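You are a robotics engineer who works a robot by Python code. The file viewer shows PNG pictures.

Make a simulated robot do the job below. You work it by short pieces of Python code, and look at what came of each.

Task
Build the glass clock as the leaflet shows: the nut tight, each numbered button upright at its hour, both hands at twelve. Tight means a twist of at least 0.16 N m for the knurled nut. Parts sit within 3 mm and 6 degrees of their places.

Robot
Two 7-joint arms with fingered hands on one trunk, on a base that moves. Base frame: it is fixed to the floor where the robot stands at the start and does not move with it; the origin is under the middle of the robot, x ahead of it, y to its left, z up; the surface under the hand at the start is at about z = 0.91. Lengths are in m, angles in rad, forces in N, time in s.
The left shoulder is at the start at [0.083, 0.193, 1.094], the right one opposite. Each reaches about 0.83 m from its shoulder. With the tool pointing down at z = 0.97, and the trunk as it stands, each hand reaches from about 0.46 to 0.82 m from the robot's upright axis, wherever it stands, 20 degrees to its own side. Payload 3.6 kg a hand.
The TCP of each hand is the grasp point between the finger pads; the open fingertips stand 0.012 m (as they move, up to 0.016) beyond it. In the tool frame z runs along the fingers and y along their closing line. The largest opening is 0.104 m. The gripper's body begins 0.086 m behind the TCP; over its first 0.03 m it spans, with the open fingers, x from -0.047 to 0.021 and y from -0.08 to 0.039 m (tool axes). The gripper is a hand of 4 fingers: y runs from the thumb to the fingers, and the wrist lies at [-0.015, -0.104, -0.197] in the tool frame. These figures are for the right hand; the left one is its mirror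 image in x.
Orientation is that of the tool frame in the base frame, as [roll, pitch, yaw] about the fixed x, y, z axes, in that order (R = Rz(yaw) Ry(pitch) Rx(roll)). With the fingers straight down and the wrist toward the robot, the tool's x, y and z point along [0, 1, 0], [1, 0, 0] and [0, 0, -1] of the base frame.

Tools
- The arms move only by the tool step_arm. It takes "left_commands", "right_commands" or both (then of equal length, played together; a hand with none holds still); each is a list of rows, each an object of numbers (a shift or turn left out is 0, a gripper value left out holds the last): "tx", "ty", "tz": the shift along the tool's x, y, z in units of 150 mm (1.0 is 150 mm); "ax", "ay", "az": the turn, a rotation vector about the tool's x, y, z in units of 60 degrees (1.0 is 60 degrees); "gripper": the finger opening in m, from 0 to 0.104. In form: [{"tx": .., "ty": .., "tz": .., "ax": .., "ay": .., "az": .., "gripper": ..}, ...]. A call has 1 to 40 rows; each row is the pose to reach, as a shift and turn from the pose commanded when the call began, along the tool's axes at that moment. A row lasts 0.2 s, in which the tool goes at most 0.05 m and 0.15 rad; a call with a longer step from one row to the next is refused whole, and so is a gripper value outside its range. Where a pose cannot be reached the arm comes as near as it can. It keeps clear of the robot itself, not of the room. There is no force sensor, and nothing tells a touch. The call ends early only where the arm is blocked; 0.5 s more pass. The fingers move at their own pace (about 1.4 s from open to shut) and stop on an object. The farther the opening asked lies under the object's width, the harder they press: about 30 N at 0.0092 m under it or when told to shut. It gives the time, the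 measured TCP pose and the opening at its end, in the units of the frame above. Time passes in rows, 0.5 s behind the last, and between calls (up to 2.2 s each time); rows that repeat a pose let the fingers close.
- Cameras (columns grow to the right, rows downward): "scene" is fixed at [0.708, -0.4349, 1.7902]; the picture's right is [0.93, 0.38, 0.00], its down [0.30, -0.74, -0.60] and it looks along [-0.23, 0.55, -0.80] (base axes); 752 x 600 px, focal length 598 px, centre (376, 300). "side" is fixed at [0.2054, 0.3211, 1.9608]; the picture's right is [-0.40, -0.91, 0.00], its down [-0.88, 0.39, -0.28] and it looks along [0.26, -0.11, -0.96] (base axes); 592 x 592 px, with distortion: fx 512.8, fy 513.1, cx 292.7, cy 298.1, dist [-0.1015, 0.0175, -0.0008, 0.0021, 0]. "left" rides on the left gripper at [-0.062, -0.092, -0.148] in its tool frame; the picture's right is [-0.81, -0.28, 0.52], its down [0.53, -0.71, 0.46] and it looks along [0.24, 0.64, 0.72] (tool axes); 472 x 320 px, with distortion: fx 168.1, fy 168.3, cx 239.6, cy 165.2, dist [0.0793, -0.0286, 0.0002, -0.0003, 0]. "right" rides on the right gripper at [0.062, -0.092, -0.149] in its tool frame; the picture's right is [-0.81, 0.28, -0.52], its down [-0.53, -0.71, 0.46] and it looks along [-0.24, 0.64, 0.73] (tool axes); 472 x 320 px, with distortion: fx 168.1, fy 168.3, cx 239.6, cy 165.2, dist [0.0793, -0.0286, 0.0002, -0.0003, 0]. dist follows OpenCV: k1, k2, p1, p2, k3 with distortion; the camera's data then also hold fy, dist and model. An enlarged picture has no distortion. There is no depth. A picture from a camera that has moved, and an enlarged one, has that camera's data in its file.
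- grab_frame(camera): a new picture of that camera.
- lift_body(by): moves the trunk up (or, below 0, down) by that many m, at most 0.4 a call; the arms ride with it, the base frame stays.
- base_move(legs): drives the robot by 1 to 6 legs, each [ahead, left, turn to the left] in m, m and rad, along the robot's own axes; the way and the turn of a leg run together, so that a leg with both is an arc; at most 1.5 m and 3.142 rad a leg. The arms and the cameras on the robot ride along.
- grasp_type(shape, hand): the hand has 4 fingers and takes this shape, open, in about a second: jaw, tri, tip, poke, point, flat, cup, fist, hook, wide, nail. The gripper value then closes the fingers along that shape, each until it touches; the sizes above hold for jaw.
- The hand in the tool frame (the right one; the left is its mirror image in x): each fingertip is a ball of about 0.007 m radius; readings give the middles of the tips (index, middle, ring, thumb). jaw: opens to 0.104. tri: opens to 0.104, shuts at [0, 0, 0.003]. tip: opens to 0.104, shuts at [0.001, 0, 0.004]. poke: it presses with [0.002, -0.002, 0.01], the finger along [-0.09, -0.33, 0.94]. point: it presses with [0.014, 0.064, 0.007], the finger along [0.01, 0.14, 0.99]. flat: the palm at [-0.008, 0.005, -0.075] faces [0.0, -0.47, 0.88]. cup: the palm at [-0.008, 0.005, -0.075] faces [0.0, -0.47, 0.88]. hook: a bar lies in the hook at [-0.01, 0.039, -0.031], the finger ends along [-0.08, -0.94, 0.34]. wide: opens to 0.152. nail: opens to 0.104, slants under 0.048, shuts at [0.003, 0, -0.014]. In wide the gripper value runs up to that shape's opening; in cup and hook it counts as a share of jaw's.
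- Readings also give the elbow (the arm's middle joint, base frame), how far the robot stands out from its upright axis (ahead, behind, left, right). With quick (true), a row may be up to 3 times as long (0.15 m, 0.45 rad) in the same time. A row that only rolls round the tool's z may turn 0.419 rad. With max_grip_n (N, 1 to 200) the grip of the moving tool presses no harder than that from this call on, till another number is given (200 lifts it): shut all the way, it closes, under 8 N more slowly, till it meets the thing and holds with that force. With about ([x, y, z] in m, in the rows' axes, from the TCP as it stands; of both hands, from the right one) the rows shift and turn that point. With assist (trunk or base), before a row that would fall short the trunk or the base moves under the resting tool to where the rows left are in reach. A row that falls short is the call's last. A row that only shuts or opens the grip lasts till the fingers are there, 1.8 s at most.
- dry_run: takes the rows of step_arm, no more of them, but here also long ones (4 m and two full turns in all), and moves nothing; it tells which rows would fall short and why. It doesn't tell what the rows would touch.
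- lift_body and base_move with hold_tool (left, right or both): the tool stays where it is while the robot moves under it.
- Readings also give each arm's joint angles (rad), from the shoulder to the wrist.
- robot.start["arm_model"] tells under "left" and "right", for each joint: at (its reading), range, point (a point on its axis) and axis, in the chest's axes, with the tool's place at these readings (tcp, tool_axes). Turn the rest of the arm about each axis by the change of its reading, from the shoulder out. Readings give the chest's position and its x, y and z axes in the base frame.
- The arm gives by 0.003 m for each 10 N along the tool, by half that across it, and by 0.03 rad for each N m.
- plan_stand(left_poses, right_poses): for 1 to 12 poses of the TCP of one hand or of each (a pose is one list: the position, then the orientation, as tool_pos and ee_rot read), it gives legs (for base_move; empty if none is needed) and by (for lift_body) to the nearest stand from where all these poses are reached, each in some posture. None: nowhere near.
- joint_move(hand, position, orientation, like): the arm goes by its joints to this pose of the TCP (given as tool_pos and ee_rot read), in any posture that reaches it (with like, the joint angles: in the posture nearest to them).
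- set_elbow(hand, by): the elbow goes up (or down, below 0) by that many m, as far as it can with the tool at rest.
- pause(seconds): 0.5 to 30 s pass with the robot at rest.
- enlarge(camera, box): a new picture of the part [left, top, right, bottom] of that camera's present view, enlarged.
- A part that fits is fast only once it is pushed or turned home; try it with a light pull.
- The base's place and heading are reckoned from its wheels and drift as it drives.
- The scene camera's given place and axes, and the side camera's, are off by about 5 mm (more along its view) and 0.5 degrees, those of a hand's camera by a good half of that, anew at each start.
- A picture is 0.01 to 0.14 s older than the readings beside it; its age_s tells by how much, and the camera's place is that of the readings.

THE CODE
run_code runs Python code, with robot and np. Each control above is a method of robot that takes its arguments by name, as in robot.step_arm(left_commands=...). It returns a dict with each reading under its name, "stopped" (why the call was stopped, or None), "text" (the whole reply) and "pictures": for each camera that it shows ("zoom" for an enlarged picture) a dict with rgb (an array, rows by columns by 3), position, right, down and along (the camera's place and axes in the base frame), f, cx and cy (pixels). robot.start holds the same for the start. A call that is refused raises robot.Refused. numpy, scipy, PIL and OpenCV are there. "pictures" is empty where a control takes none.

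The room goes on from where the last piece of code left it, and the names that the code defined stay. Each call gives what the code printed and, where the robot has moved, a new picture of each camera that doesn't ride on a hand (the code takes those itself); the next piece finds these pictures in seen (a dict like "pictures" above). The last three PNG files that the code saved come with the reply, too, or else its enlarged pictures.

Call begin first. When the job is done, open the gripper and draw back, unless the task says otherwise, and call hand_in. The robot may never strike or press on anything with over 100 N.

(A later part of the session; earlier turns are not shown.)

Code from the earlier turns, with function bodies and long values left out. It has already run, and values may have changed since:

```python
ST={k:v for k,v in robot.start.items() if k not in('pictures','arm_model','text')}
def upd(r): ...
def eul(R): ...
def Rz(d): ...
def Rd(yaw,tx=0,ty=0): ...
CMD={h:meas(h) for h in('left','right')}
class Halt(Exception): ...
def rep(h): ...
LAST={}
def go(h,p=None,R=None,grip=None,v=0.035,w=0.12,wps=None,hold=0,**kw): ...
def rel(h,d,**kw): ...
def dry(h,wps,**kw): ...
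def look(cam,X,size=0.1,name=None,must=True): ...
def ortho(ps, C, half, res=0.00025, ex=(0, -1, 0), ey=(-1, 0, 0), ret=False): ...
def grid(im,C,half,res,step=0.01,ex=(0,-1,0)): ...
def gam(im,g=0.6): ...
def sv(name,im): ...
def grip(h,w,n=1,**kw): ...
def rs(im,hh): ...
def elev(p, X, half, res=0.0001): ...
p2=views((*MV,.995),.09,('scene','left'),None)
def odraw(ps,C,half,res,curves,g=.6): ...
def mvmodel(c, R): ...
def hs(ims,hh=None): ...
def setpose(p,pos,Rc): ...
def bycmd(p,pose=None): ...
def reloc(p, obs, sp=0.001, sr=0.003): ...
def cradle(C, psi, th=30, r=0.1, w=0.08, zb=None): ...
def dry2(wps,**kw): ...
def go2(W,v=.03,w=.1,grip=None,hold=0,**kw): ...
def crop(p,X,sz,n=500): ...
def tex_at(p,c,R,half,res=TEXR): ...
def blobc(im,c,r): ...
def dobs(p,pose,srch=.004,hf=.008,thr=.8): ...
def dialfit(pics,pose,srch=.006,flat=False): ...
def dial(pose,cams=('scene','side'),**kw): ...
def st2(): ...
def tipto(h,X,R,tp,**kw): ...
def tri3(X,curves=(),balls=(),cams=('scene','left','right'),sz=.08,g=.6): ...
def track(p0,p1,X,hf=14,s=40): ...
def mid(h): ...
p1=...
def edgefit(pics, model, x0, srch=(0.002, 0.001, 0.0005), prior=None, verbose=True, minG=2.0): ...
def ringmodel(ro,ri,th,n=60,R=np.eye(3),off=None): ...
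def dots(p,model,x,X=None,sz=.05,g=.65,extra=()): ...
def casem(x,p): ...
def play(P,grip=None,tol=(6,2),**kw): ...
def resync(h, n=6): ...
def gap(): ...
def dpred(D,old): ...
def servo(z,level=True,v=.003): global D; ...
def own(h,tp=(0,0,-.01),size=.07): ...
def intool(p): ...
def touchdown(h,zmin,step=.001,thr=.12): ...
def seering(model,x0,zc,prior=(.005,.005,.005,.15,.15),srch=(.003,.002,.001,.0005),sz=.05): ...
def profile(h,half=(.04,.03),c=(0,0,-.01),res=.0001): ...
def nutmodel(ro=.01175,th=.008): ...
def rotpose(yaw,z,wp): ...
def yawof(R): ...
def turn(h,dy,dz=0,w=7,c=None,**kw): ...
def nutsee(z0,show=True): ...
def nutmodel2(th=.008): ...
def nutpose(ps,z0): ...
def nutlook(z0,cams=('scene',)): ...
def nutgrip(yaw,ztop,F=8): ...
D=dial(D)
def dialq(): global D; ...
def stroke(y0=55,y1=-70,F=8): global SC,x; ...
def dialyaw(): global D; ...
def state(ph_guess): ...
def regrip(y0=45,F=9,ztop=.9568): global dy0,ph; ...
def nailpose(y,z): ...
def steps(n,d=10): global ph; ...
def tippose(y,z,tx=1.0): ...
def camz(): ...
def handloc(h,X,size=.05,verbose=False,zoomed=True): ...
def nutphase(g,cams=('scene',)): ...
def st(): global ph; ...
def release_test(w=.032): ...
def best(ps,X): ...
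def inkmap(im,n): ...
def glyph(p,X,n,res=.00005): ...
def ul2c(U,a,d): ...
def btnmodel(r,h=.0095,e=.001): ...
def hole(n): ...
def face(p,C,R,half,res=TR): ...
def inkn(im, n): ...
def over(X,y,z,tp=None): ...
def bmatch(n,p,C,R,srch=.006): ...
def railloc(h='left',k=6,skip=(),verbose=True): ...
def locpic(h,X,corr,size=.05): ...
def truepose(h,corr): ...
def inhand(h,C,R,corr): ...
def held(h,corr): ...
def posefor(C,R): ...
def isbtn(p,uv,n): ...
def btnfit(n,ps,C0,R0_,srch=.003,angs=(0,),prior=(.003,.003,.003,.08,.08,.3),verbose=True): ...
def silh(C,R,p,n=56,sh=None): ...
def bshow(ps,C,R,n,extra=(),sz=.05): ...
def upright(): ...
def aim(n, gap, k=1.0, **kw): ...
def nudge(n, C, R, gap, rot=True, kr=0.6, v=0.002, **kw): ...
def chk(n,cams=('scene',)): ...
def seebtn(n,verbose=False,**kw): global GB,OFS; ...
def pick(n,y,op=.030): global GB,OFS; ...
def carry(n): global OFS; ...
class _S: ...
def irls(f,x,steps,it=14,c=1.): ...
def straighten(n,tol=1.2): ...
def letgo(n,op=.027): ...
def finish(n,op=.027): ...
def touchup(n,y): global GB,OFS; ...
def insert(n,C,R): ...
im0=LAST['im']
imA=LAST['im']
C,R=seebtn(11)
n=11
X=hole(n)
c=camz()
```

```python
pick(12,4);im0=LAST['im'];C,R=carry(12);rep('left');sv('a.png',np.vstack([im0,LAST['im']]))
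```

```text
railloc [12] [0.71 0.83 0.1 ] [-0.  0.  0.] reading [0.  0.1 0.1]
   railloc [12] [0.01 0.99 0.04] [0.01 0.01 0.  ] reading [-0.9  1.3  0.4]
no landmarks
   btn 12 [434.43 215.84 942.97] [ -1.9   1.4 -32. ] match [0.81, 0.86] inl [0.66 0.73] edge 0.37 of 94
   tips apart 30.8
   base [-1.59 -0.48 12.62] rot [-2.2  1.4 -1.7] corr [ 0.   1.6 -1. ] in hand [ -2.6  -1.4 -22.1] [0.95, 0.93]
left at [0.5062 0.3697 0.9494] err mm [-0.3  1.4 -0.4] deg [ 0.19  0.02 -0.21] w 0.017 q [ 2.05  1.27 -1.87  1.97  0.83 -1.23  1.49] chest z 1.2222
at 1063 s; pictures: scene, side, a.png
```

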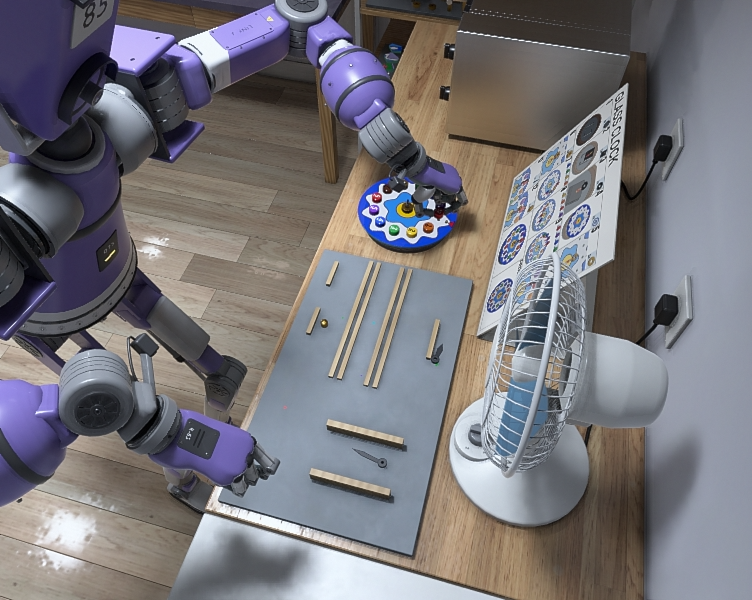

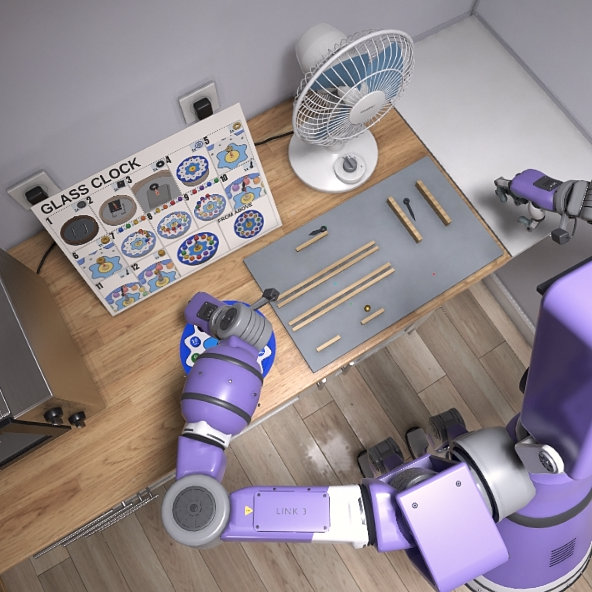

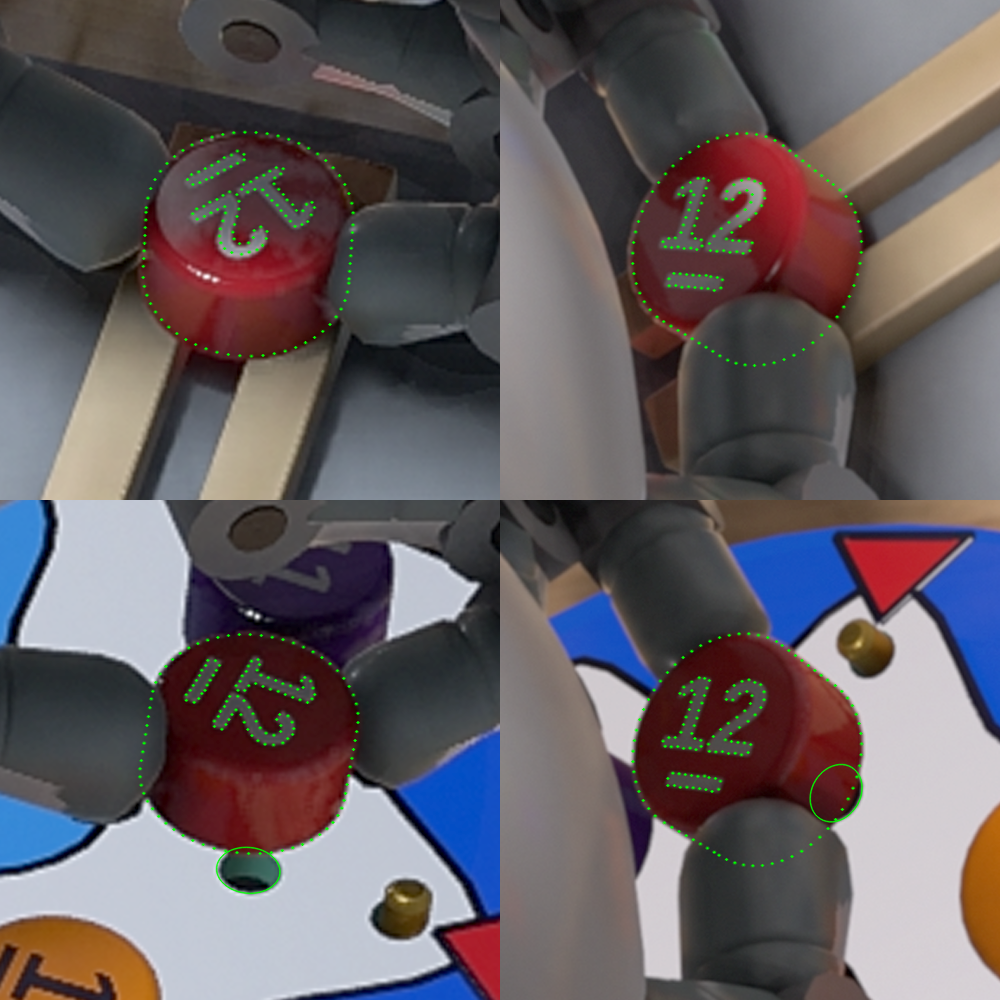

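```python
def finish(n,op=.027):
    im0=LAST['im'][:500];rel('left',[0,0,.0036],v=.001);seebtn(n)
    if LAST['d'][2]>.0006: raise Halt('came up with the pull')
    rel('left',[0,0,-.001],v=.001);straighten(n);letgo(n,op);sv('a.png',np.vstack([im0,LAST['im']]))
nudge(12,C,R,.012,kr=.6,v=.003);C,R=seebtn(12);C,R=insert(12,C,R);finish(12,.025)
go('left',wps=[(CMD['left'][0]+[0,0,.03],CMD['left'][1]),(np.array([.38,.47,1.06]),Rd(-15))]);dialq()
for n in range(1,13): chk(n,('scene','side'))
sv('b.png',ortho([look('side',D[0],.2)],D[0]+[0,0,.011],.1,.00025))
```

```text
base [ 0.24 -0.41 12.87] rot [-0.9  0.6 -0. ] corr [ 0.2  1.1 -0. ] in hand [ -2.6  -1.3 -22.1] [0.96, 0.94]
   base [-0.28  0.7   9.27] rot [-0.5  0.2 -0. ] corr [-0.2  1.7 -0.7] in hand [ -2.5  -1.2 -22. ] [0.95, 0.94]
   base [-0.06 -0.32  9.54] rot [-0.3  0.2 -0.1] corr [-0.1  1.4 -0.2] in hand [ -2.5  -1.3 -22. ] [0.96, 0.88]
   base [ 0.35 -0.44  3.01] rot [-0.2  0.2 -0.2] corr [0.3 1.1 0. ] in hand [ -2.5  -1.3 -22. ] [0.78, 0.81]
   base [ 0.37 -0.13  0.9 ] rot [0.6 0.7 0.2] corr [0.5 1.1 0.2] in hand [ -2.6  -1.2 -22. ] [0.8, 0.82]
   base [ 0.55 -0.22  0.06] rot [1.3 0.6 0.9] corr [-0.3  1.6  2.4] in hand [ -3.7  -0.9 -22.3] [0.8, 0.82]
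   base [ 0.57 -0.18  0.21] rot [2.  1.1 0.9] corr [-0.6  1.8 -0.8] in hand [ -4.2  -0.8 -22.1] [0.81, 0.83]
   seated 12 [ 0.09  0.24 10.9 ] [-0.4 -0.1  0.9] [0.75, 0.84]
dial [442.4 368.8 947.5] rpy [-0.11  0.05 -1.74] n [('scene', 17), ('side', 39)] res 0.034
   seated 1 [ 0.16  0.03 11.  ] [-0.   0.3  2.1] [0.95, 0.96]
   seated 2 [ 0.09  0.01 11.07] [-0.3 -0.  -1.3] [0.96, 0.98]
   seated 3 [ 0.03 -0.07 11.09] [0.  0.  2.8] [0.96, 0.97]
   seated 4 [ 0.06 -0.05 11.12] [0.1 0.4 0.4] [0.95, 0.97]
   seated 5 [-0.05 -0.02 11.17] [-0.4  0.4 -0.5] [0.96, 0.96]
   seated 6 [-0.05 -0.06 11.18] [0.4 0.4 0.6] [0.96, 0.96]
   seated 7 [-0.09  0.06 11.15] [-0.   0.2 -0.7] [0.96, 0.98]
   seated 8 [-0.07  0.06 11.11] [ 0.2  0.  -0.2] [0.96, 0.98]
   seated 9 [-0.01  0.2  11.09] [-0.4  0.3  2.5] [0.96, 0.97]
   seated 10 [ 0.07  0.15 11.1 ] [0.2 0.2 0.4] [0.97, 0.98]
   seated 11 [ 0.06  0.12 11.09] [ 0.1 -0.1 -0.2] [0.97, 0.98]
   seated 12 [ 0.11  0.08 11.01] [-0.   0.2  1. ] [0.95, 0.97]
at 1075 s; pictures: scene, side, a.png, b.png
```

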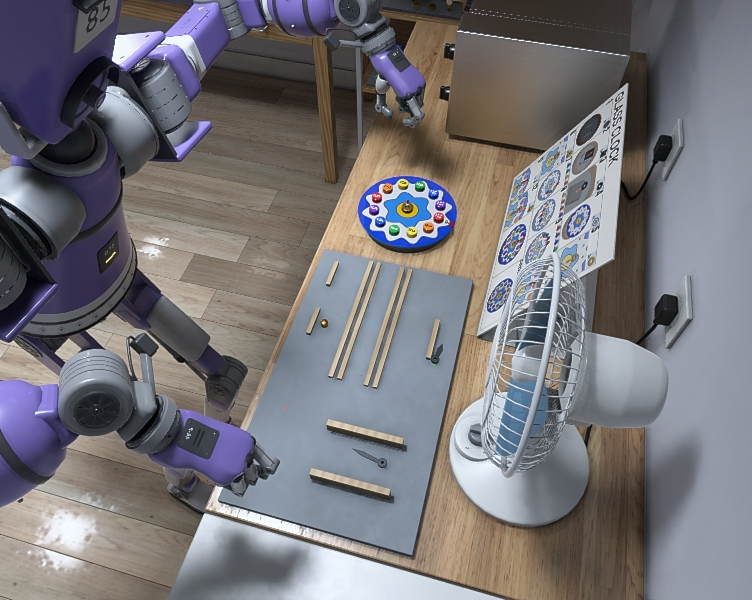

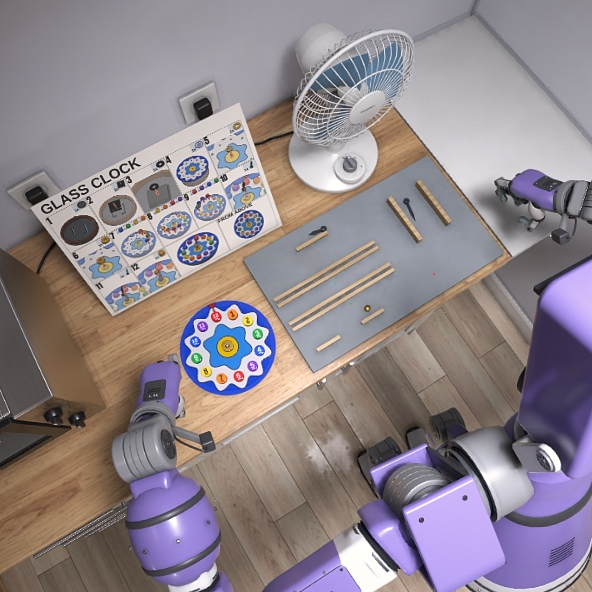

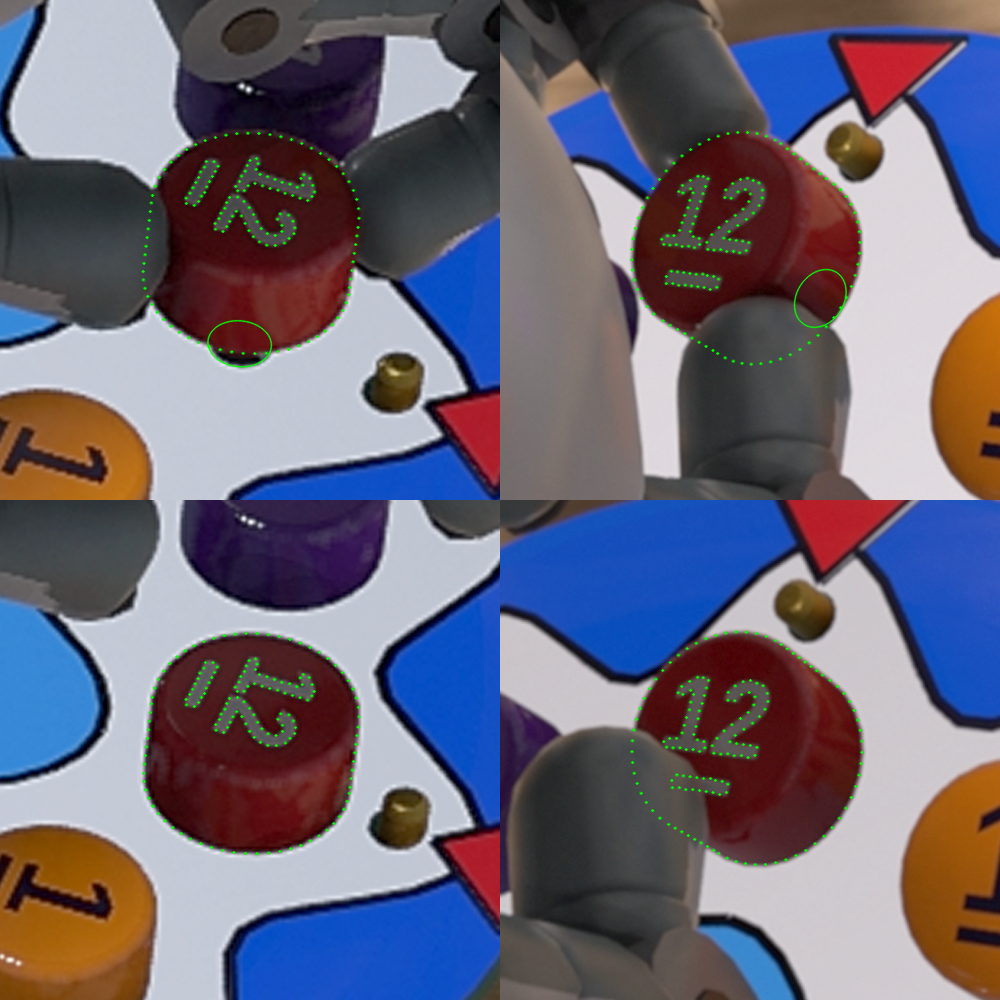

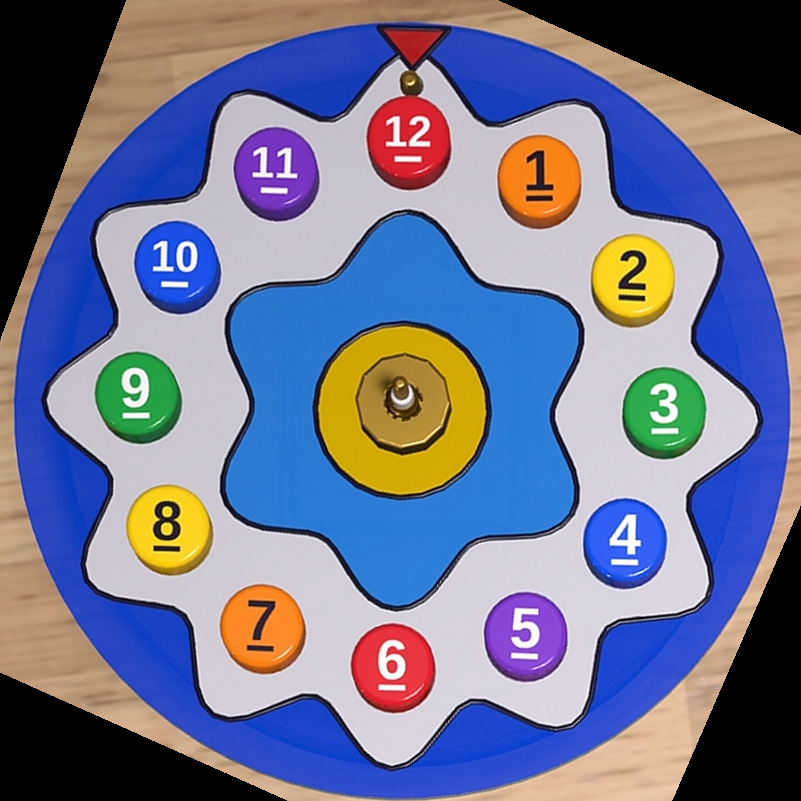

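```python
XH=np.array([.604,.088,.928]);XM=np.array([.57,-.122,.928]);XC=np.array([.401,.069,.93])
PH={k:[look('scene',X,.05),look('side',X,.05)] for k,X in(('h',XH),('m',XM),('c',XC))}
rows=[hs([gam(crop(p,X,s,600)['rgb'],.6) for p in PH[k]]) for k,X,s in(('h',XH,.07),('m',XM,.08),('c',XC,.05))]
sv('a.png',np.vstack(rows[:2]));sv('b.png',rows[2])
a=robot.enlarge(camera='side',box=[180,150,280,250])['pictures']['zoom']['rgb'];b=robot.enlarge(camera='side',box=[95,240,195,320])['pictures']['zoom']['rgb']
sv('c.png',hs([rs(a[130:420,280:592],800),rs(b[100:420,0:420],700)],700))
```

```text
at 1075 s; pictures: a.png, b.png, c.png
```

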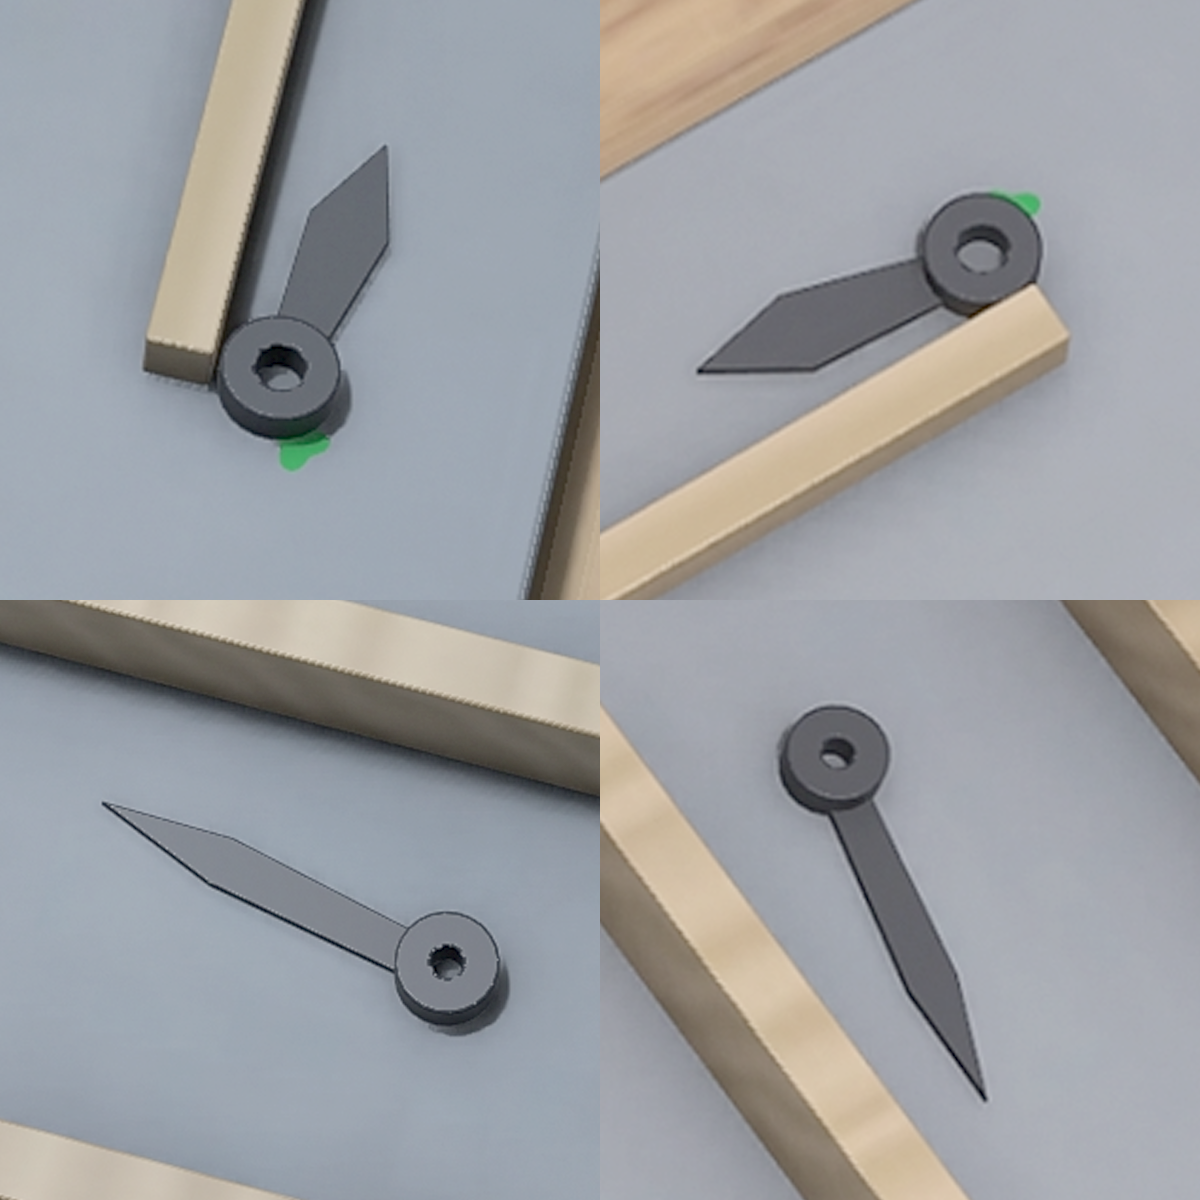

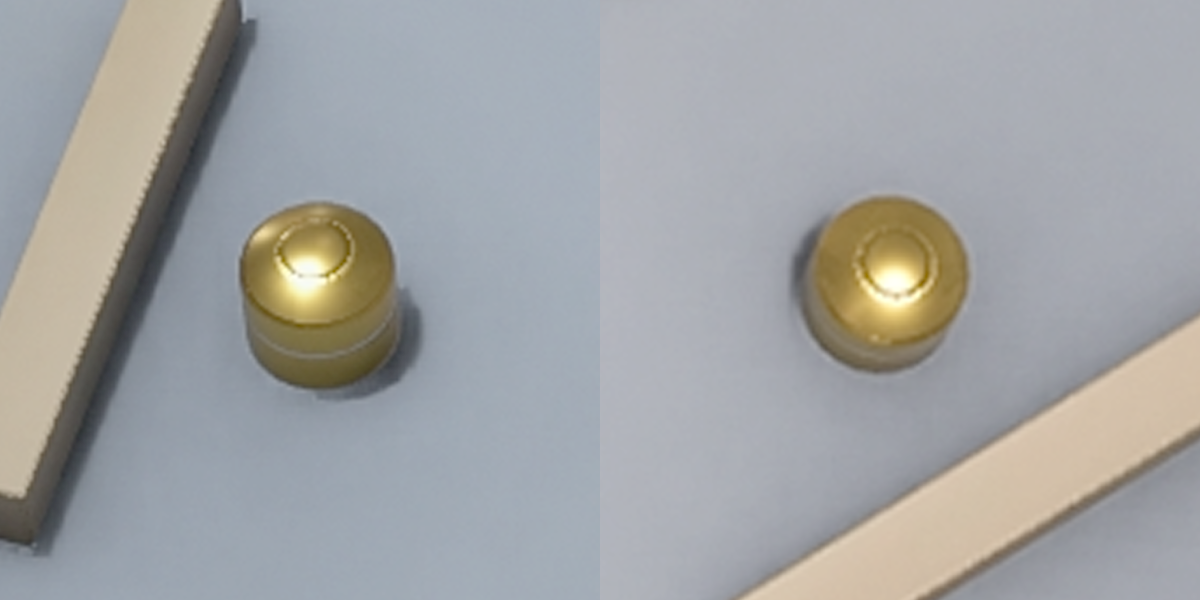

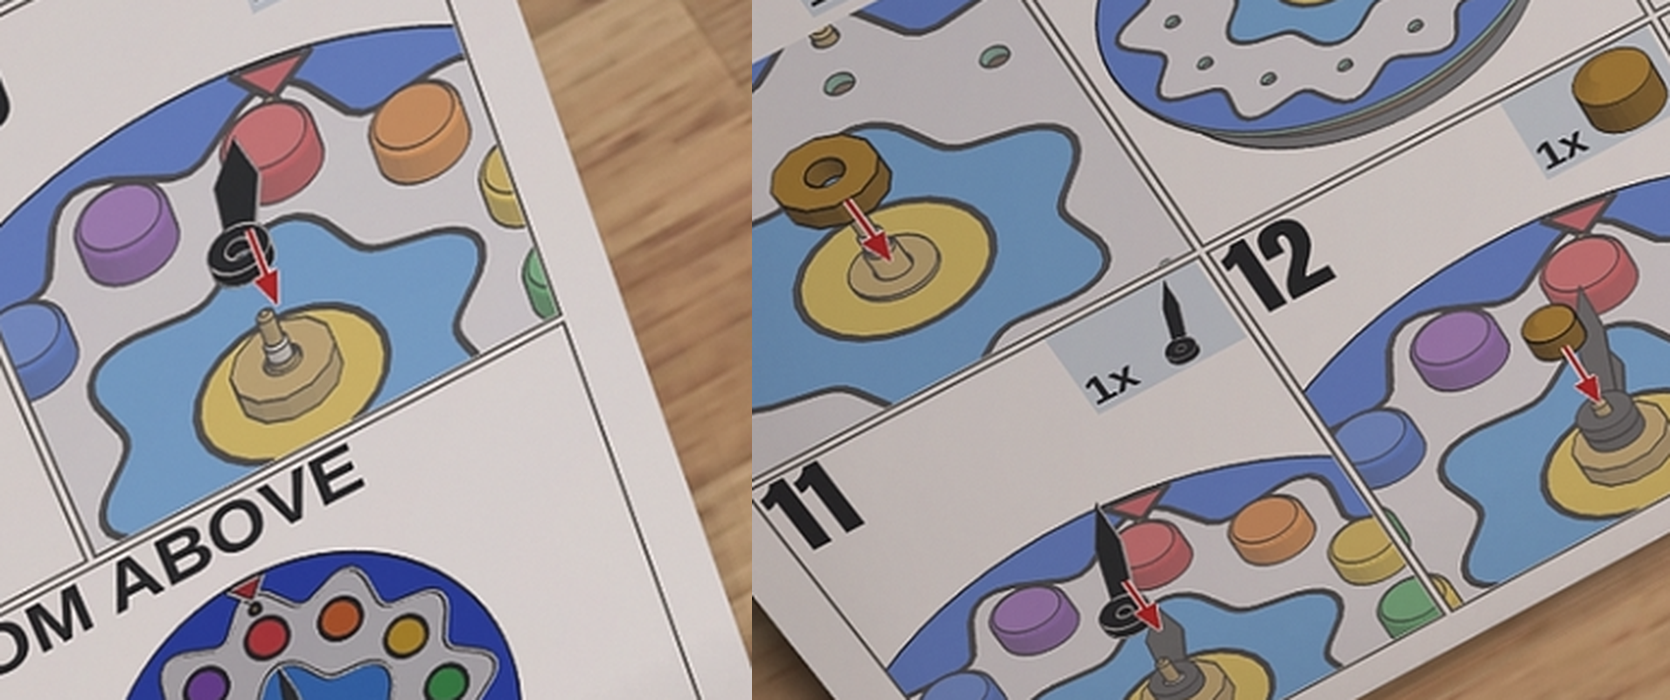

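```python
o=lambda ps,X,h,r:grid(gam(ortho(ps,X,h,r),.7),X,h,r)
A=[o([p],np.array([.60,.09,z]),.03,.0001) for p,z in((PH['h'][0],.927),(PH['h'][1],.927),(PH['h'][1],.931))]
B=[o([p],np.array([.568,-.122,z]),(.03,.036),.0001) for p,z in((PH['m'][0],.927),(PH['m'][1],.927),(PH['m'][1],.931))]
sv('a.png',np.vstack([np.hstack(A),np.hstack(B)])[:,:1800])
X=np.array([.52,.04,.926]);sv('b.png',grid(ortho([look('side',X,.5)],X,(.28,.18),.0004),X,(.28,.18),.0004,step=.02))
```

```text
at 1075 s; pictures: a.png, b.png
```

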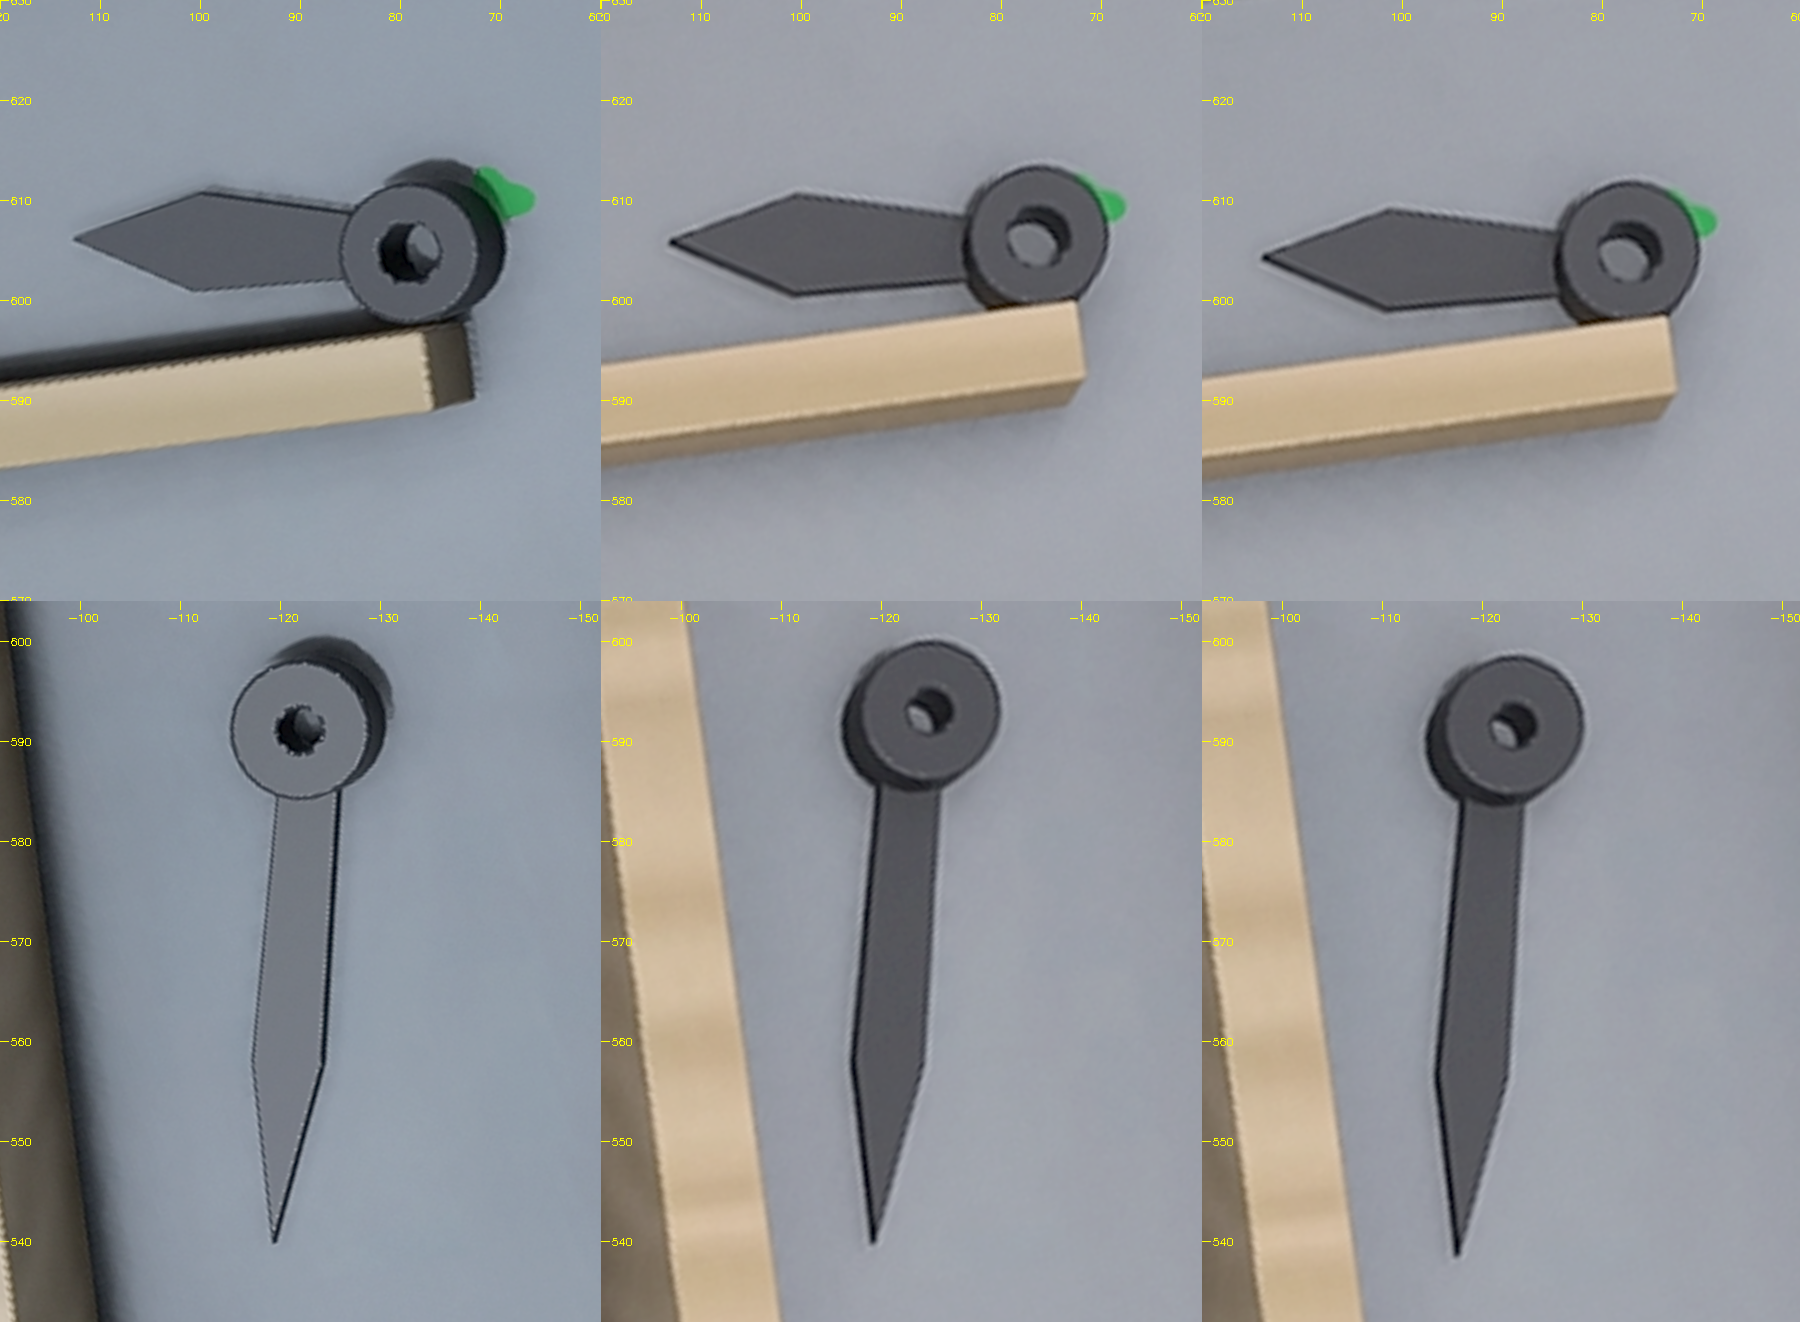

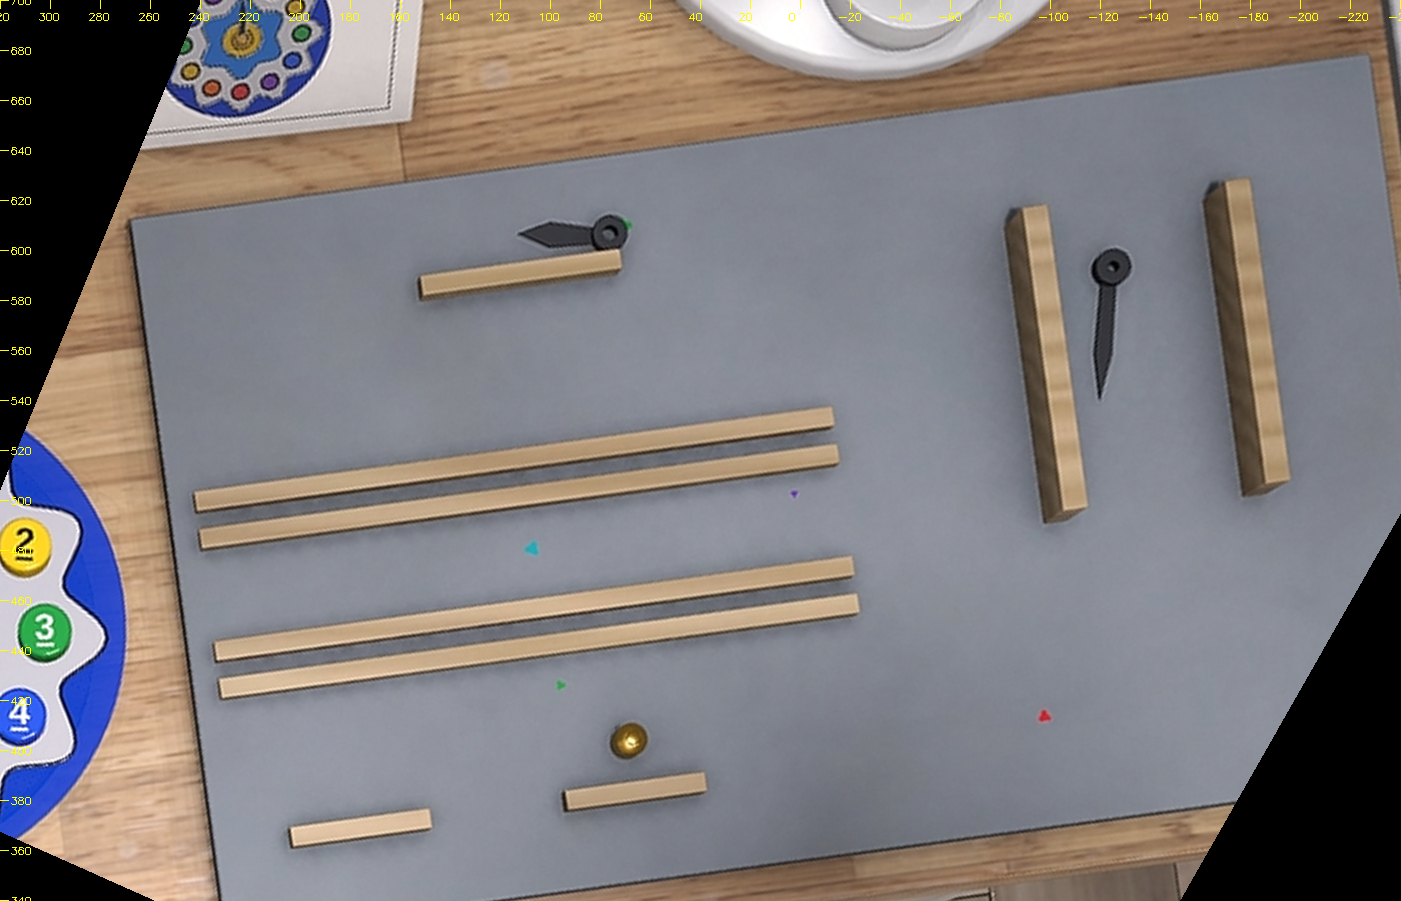

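```python
HS={'h':np.array([.007,.003,.0045,.036,.0234,.005,.003,.001]),'m':np.array([.007,.002,.0045,.052,.0338,.0035,.003,.001])}
def handpts(sh,C,R,p,n=48):
    # C: middle of the hub's top; blade along +x at the hub's foot
    ro,ri,hh,L,S,W,W0,bt=sh;t=np.linspace(0,2*np.pi,n,endpoint=False);e=np.stack([np.cos(t),np.sin(t),0*t],1);T=np.stack([-np.sin(t),np.cos(t),0*t],1)
    v=R.T@(p['position']-C);near=(e@v>0);A=[ro*e,(ri*e)[::2]];B=[T,T[::2]]
    foot=ro*e-[0,0,hh];A.append(np.where((near&(np.abs(np.arctan2(e[:,1],e[:,0]))>.55))[:,None],foot,ro*e));B.append(T)
    for s in(-1,1):
        for a,b,k in(((.0105,s*(W0+(W-W0)*(.0105-.0063)/(S-.0063))),(S,s*W),int((S-.0105)/.001)),((S,s*W),(L,0),int((L-S)/.001))):
            a,b=np.array([*a,0]),np.array([*b,0]);u=np.linspace(.05,.85 if b[1]==0 else .95,k)[:,None];d=(b-a)/np.linalg.norm(b-a);nn=np.array([-d[1],d[0],0])*s
            A.append(a+(b-a)*u-[0,0,hh-(0 if nn@v>0 else bt)]);B.append(np.tile(d,(k,1)))
    return C+np.vstack(A)@R.T,np.vstack(B)@R.T
HP={}
for k,x0 in(('h',[.605,.0766,.9305,np.radians(88.5)]),('m',[.5918,-.1232,.9305,np.radians(176)])):
    s0=HS[k].copy();md=lambda x,p:handpts(np.r_[x[4:7],s0[3:5]*x[7]/s0[3],x[8:10],s0[7]],x[:3],Rz(np.degrees(x[3])),p)
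    def md(x,p,s0=s0):
        sh=np.r_[x[4:7],x[7],s0[4],x[8:10],s0[7]];return handpts(sh,x[:3],Rz(np.degrees(x[3])),p)
    x=edgefit(PH[k],md,np.r_[x0,s0[[0,1,2,3,5,6]]],srch=(.0008,.0005,.0004),prior=np.r_[.002,.002,.002,.1,[.001]*6])
    HS[k]=np.r_[x[4:7],x[7],s0[4],x[8:10],s0[7]];HP[k]=(x[:3],Rz(np.degrees(x[3])));LAST['i'+k]=hs([dots(p,md,x,x[:3]+HP[k][1][:,0]*.018,.065) for p in PH[k]])
print(HS)
X=np.array([*D[0][:2],.965]);p1,p2=look('scene',X,.04),look('side',X,.04)
sv('a.png',np.vstack([LAST['ih'],LAST['im']]));sv('b.png',hs([elev(p1,X,.018,.00005),gam(crop(p2,X,.036,720)['rgb'],.7)]))
print(dry('right',[(np.array([.52,-.08,1.02]),Rd(45)),(np.array([.605,.0766,.98]),Rd(82)),(np.array([.605,.0766,.915]),Rd(82)),(np.array([.605,.0766,.96]),Rd(82)),(np.array([.585,.02,.96]),Rd(-10)),(np.array([.585,.02,.915]),Rd(-10))]));rep('right')
```

```text
Traceback (most recent call last):
  File "code155", line 17, in <module>
    x=edgefit(PH[k],md,np.r_[x0,s0[[0,1,2,3,5,6]]],srch=(.0008,.0005,.0004),prior=np.r_[.002,.002,.002,.1,[.001]*6])
  File "code49", line 20, in edgefit
    s=least_squares(f,x,loss='soft_l1',x_scale=.001);s=least_squares(f,s.x,loss='cauchy',x_scale=.001);x=s.x
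  File "code49", line 18, in f
    e=[(((proj(p,model(x,p)[0])-o[1])*o[2]).sum(1)/o[3]/.0001)[o[0]] for p,o in zip(pics,OB)]
          ~~~~~~~~~~~~~~~~~~~~~^~~~~
ValueError: operands could not be broadcast together with shapes (186,2) (168,2)
at 1075 s; pictures: none, as the robot has not moved
```

```python
def handpts(sh,C,R,p,n=48,Rv=None):
    ro,ri,hh,L,S,W,W0,bt=sh;t=np.linspace(0,2*np.pi,n,endpoint=False);e=np.stack([np.cos(t),np.sin(t),0*t],1);T=np.stack([-np.sin(t),np.cos(t),0*t],1)
    v=(R if Rv is None else Rv).T@(p['position']-C);near=(e@v>0);A=[ro*e,(ri*e)[::2]];B=[T,T[::2]]
    foot=ro*e-[0,0,hh];A.append(np.where((near&(np.abs(np.arctan2(e[:,1],e[:,0]))>.55))[:,None],foot,ro*e));B.append(T)
    for s in(-1,1):
        for a,b,k in(((.0105,s*(W0+(W-W0)*(.0105-.0063)/(S-.0063))),(S,s*W),16),((S,s*W),(L,0),14)):
            a,b=np.array([*a,0]),np.array([*b,0]);u=np.linspace(.05,.85 if b[1]==0 else .95,k)[:,None];d=(b-a)/np.linalg.norm(b-a);nn=np.array([-d[1],d[0],0])*s
            A.append(a+(b-a)*u-[0,0,hh-(0 if nn@v>0 else bt)]);B.append(np.tile(d,(k,1)))
    return C+np.vstack(A)@R.T,np.vstack(B)@R.T
for k,x0 in(('h',[.605,.0766,.9305,np.radians(88.5)]),('m',[.5918,-.1232,.9305,np.radians(176)])):
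    s0=HS[k].copy()
    def md(x,p,s0=s0,R0_=Rz(np.degrees(x0[3]))):
        sh=np.r_[x[4:7],x[7],s0[4],x[8:10],s0[7]];return handpts(sh,x[:3],Rz(np.degrees(x[3])),p,Rv=R0_)
    x=edgefit(PH[k],md,np.r_[x0,s0[[0,1,2,3,5,6]]],srch=(.0008,.0005,.0004),prior=np.r_[.002,.002,.002,.1,[.001]*6])
    HS[k]=np.r_[x[4:7],x[7],s0[4],x[8:10],s0[7]];HP[k]=(x[:3],Rz(np.degrees(x[3])));LAST['i'+k+'_']=hs([dots(p,md,x,x[:3]+HP[k][1][:,0]*.018,.065) for p in PH[k]])
print({k:(v*1000).round(2) for k,v in HS.items()})
X=np.array([*D[0][:2],.965]);p1,p2=look('scene',X,.04),look('side',X,.04)
sv('a.png',np.vstack([LAST['ih_'],LAST['im_']]));sv('b.png',hs([elev(p1,X,.018,.00005),gam(crop(p2,X,.036,720)['rgb'],.7)]))
print(dry('right',[(np.array([.52,-.08,1.02]),Rd(45)),(np.array([.605,.0766,.98]),Rd(82)),(np.array([.605,.0766,.915]),Rd(82)),(np.array([.605,.0766,.96]),Rd(82)),(np.array([.585,.02,.96]),Rd(-10)),(np.array([.585,.02,.915]),Rd(-10))]));rep('right')
```

```text
fit [ 605.2    77.06  930.75 1544.32    6.91    2.91    5.05   36.46    5.15    3.26] inliers 0.77 of 351
   fit [ 591.66 -123.27  931.02 3065.11    6.96    2.17    4.83   52.72    3.64    3.15] inliers 0.80 of 351
{'h': array([ 6.91,  2.91,  5.05, 36.46, 23.4 ,  5.15,  3.26,  1.  ]), 'm': array([ 6.96,  2.17,  4.83, 52.72, 33.8 ,  3.64,  3.15,  1.  ])}
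right hand would fall short: row 4, 5, 6, 7, 8, 9, 10 (row 4: joint 7 at its end (1 is at the shoulder); short by 0.018 m and 0.07 rad; another posture of the arm reaches the last pose; with assist the robot looks for a place from which the rows are in reach)
right fingertips at the last pose, as now bent (base frame): [[0.611, 0.017, 0.928], [0.58, 0.012, 0.961], [0.573, -0.003, 0.969], [0.557, 0.027, 0.929]]
right at [ 0.4388 -0.2509  1.0515] err mm [-1.6 -1.   0.6] deg [0.08 0.02 0.07] w 0.041 q [ 2.03  1.39 -1.46  2.31 -1.93  1.21 -2.33] chest z 1.2183
at 1075 s; pictures: scene, side, a.png, b.png
```

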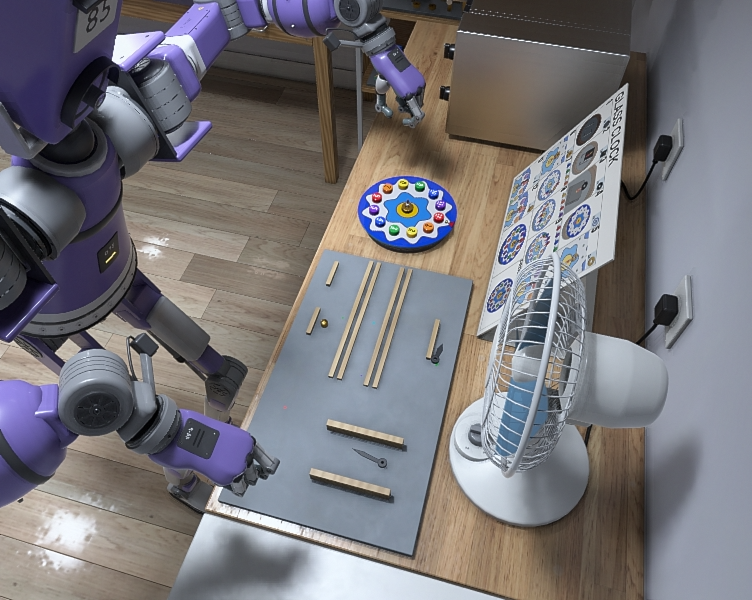

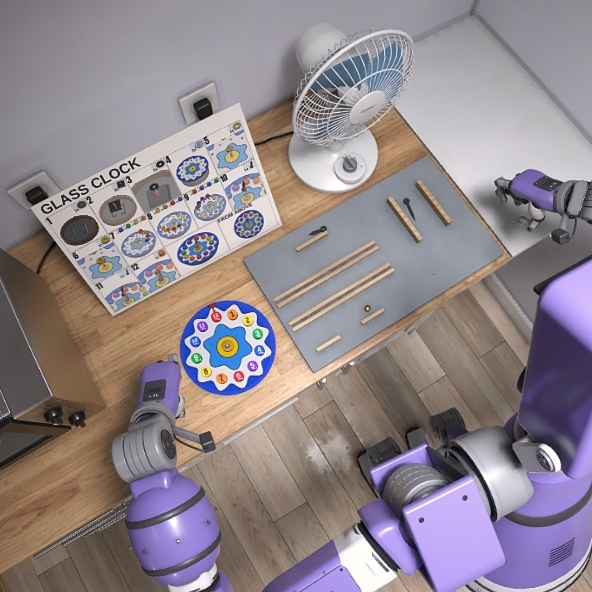

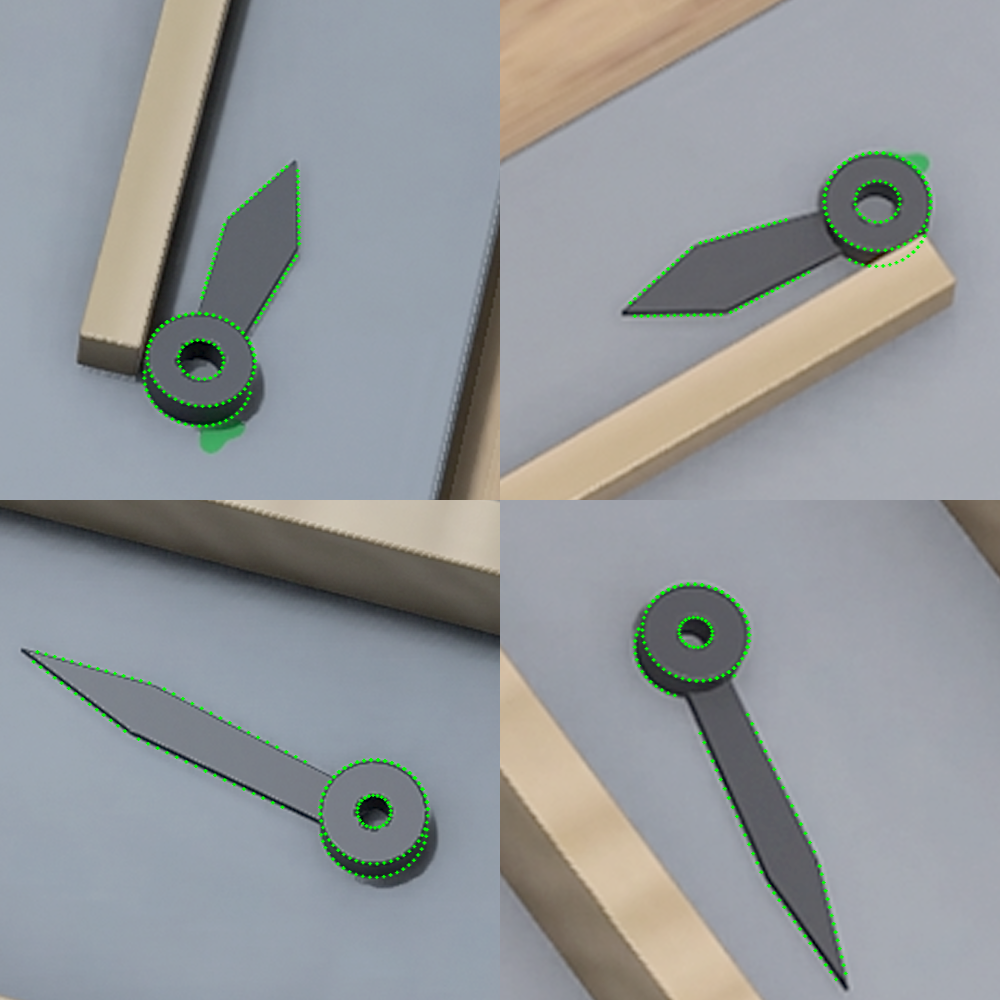

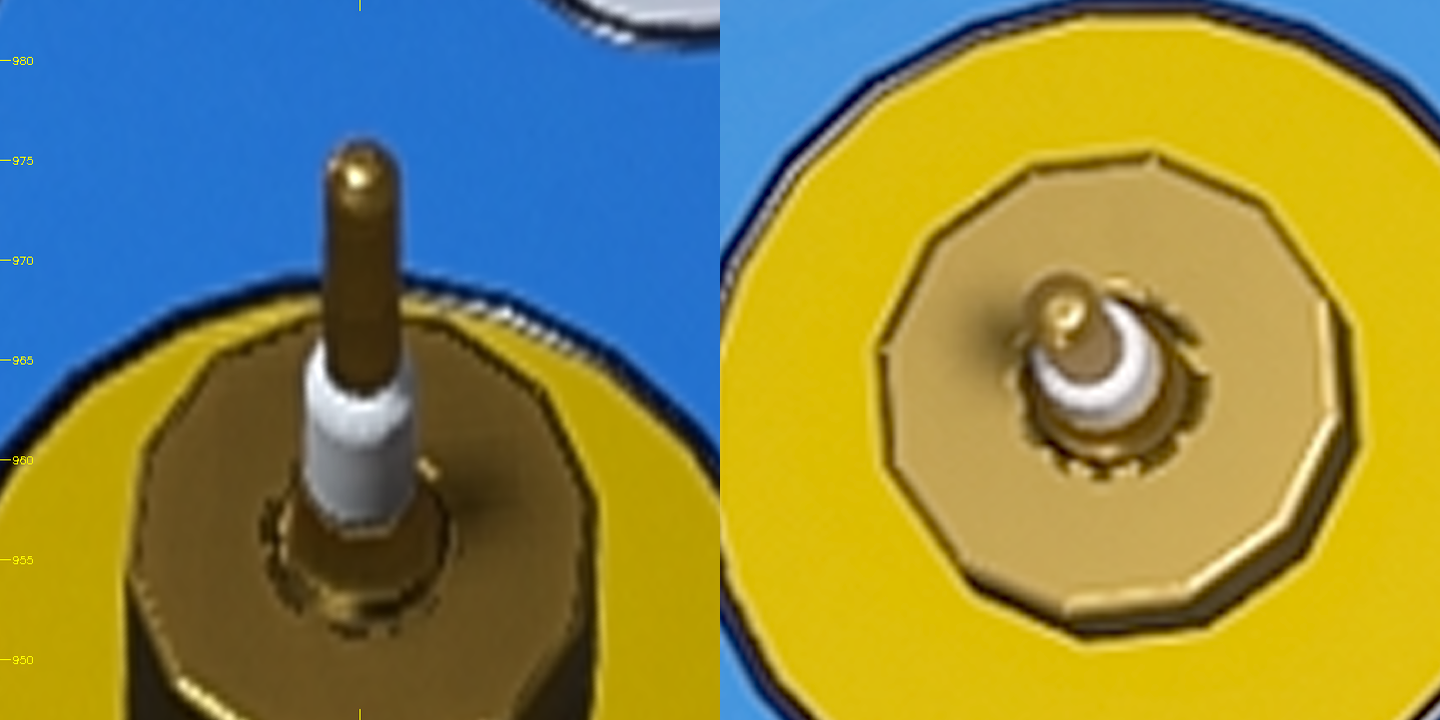

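```python
go('right',np.array([.37,-.33,1.14]),Rd(10));rep('right');q=np.array(ST['right_joint angles']);like=q.copy();like[4]+=np.pi;like[5]*=-1;like[6]+=np.pi;print(like,robot.start['arm_model']['right']['range'])
p,Rh=CMD['right']
try:
    r=upd(robot.joint_move(hand='right',position=list(map(float,p)),orientation=list(map(float,eul(Rh))),like=list(map(float,like))));print(r['stopped'],r['text'][:300]);rep('right')
except robot.Refused as e: print('refused',e)
```

```text
right at [ 0.3687 -0.3298  1.1391] err mm [-1.3  0.2 -0.9] deg [0.15 0.12 0.21] w 0.041 q [ 2.18  1.7  -1.24  2.3  -1.52  1.39 -2.68] chest z 1.2183
[ 2.185   1.698  -1.241   2.304   1.6246 -1.386   0.4646] [[-1.15192, 2.96706], [-0.40143, 2.56563], [-2.56563, 2.56563], [0.03491, 2.51327], [-2.86234, 2.86234], [-2.00713, 2.00713], [-3.00197, 3.00197]]
None t: 1080.9
left_tool_pos: [0.3784, 0.4696, 1.0607]
left_ee_rot: [3.14, 0.004, 1.307]
left_grip_width: 0.0257
left_shape: nail
left_fingertips: [[-0.0025, 0.0201, -0.0139], [0.0084, -0.0044, -0.0469], [0.025, -0.0066, -0.0565], [-0.0017, -0.0213, -0.0149]]
left_joint angles: [2.361, 1.868, -1.677, 1.9
right at [ 0.3692 -0.3302  1.1401] err mm [-0.8 -0.2  0.1] deg [0.23 0.01 0.1 ] w 0.041 q [ 1.99  1.7  -1.05  2.3   1.64 -1.36  0.46] chest z 1.2171
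at 1081 s; pictures: scene, side
```

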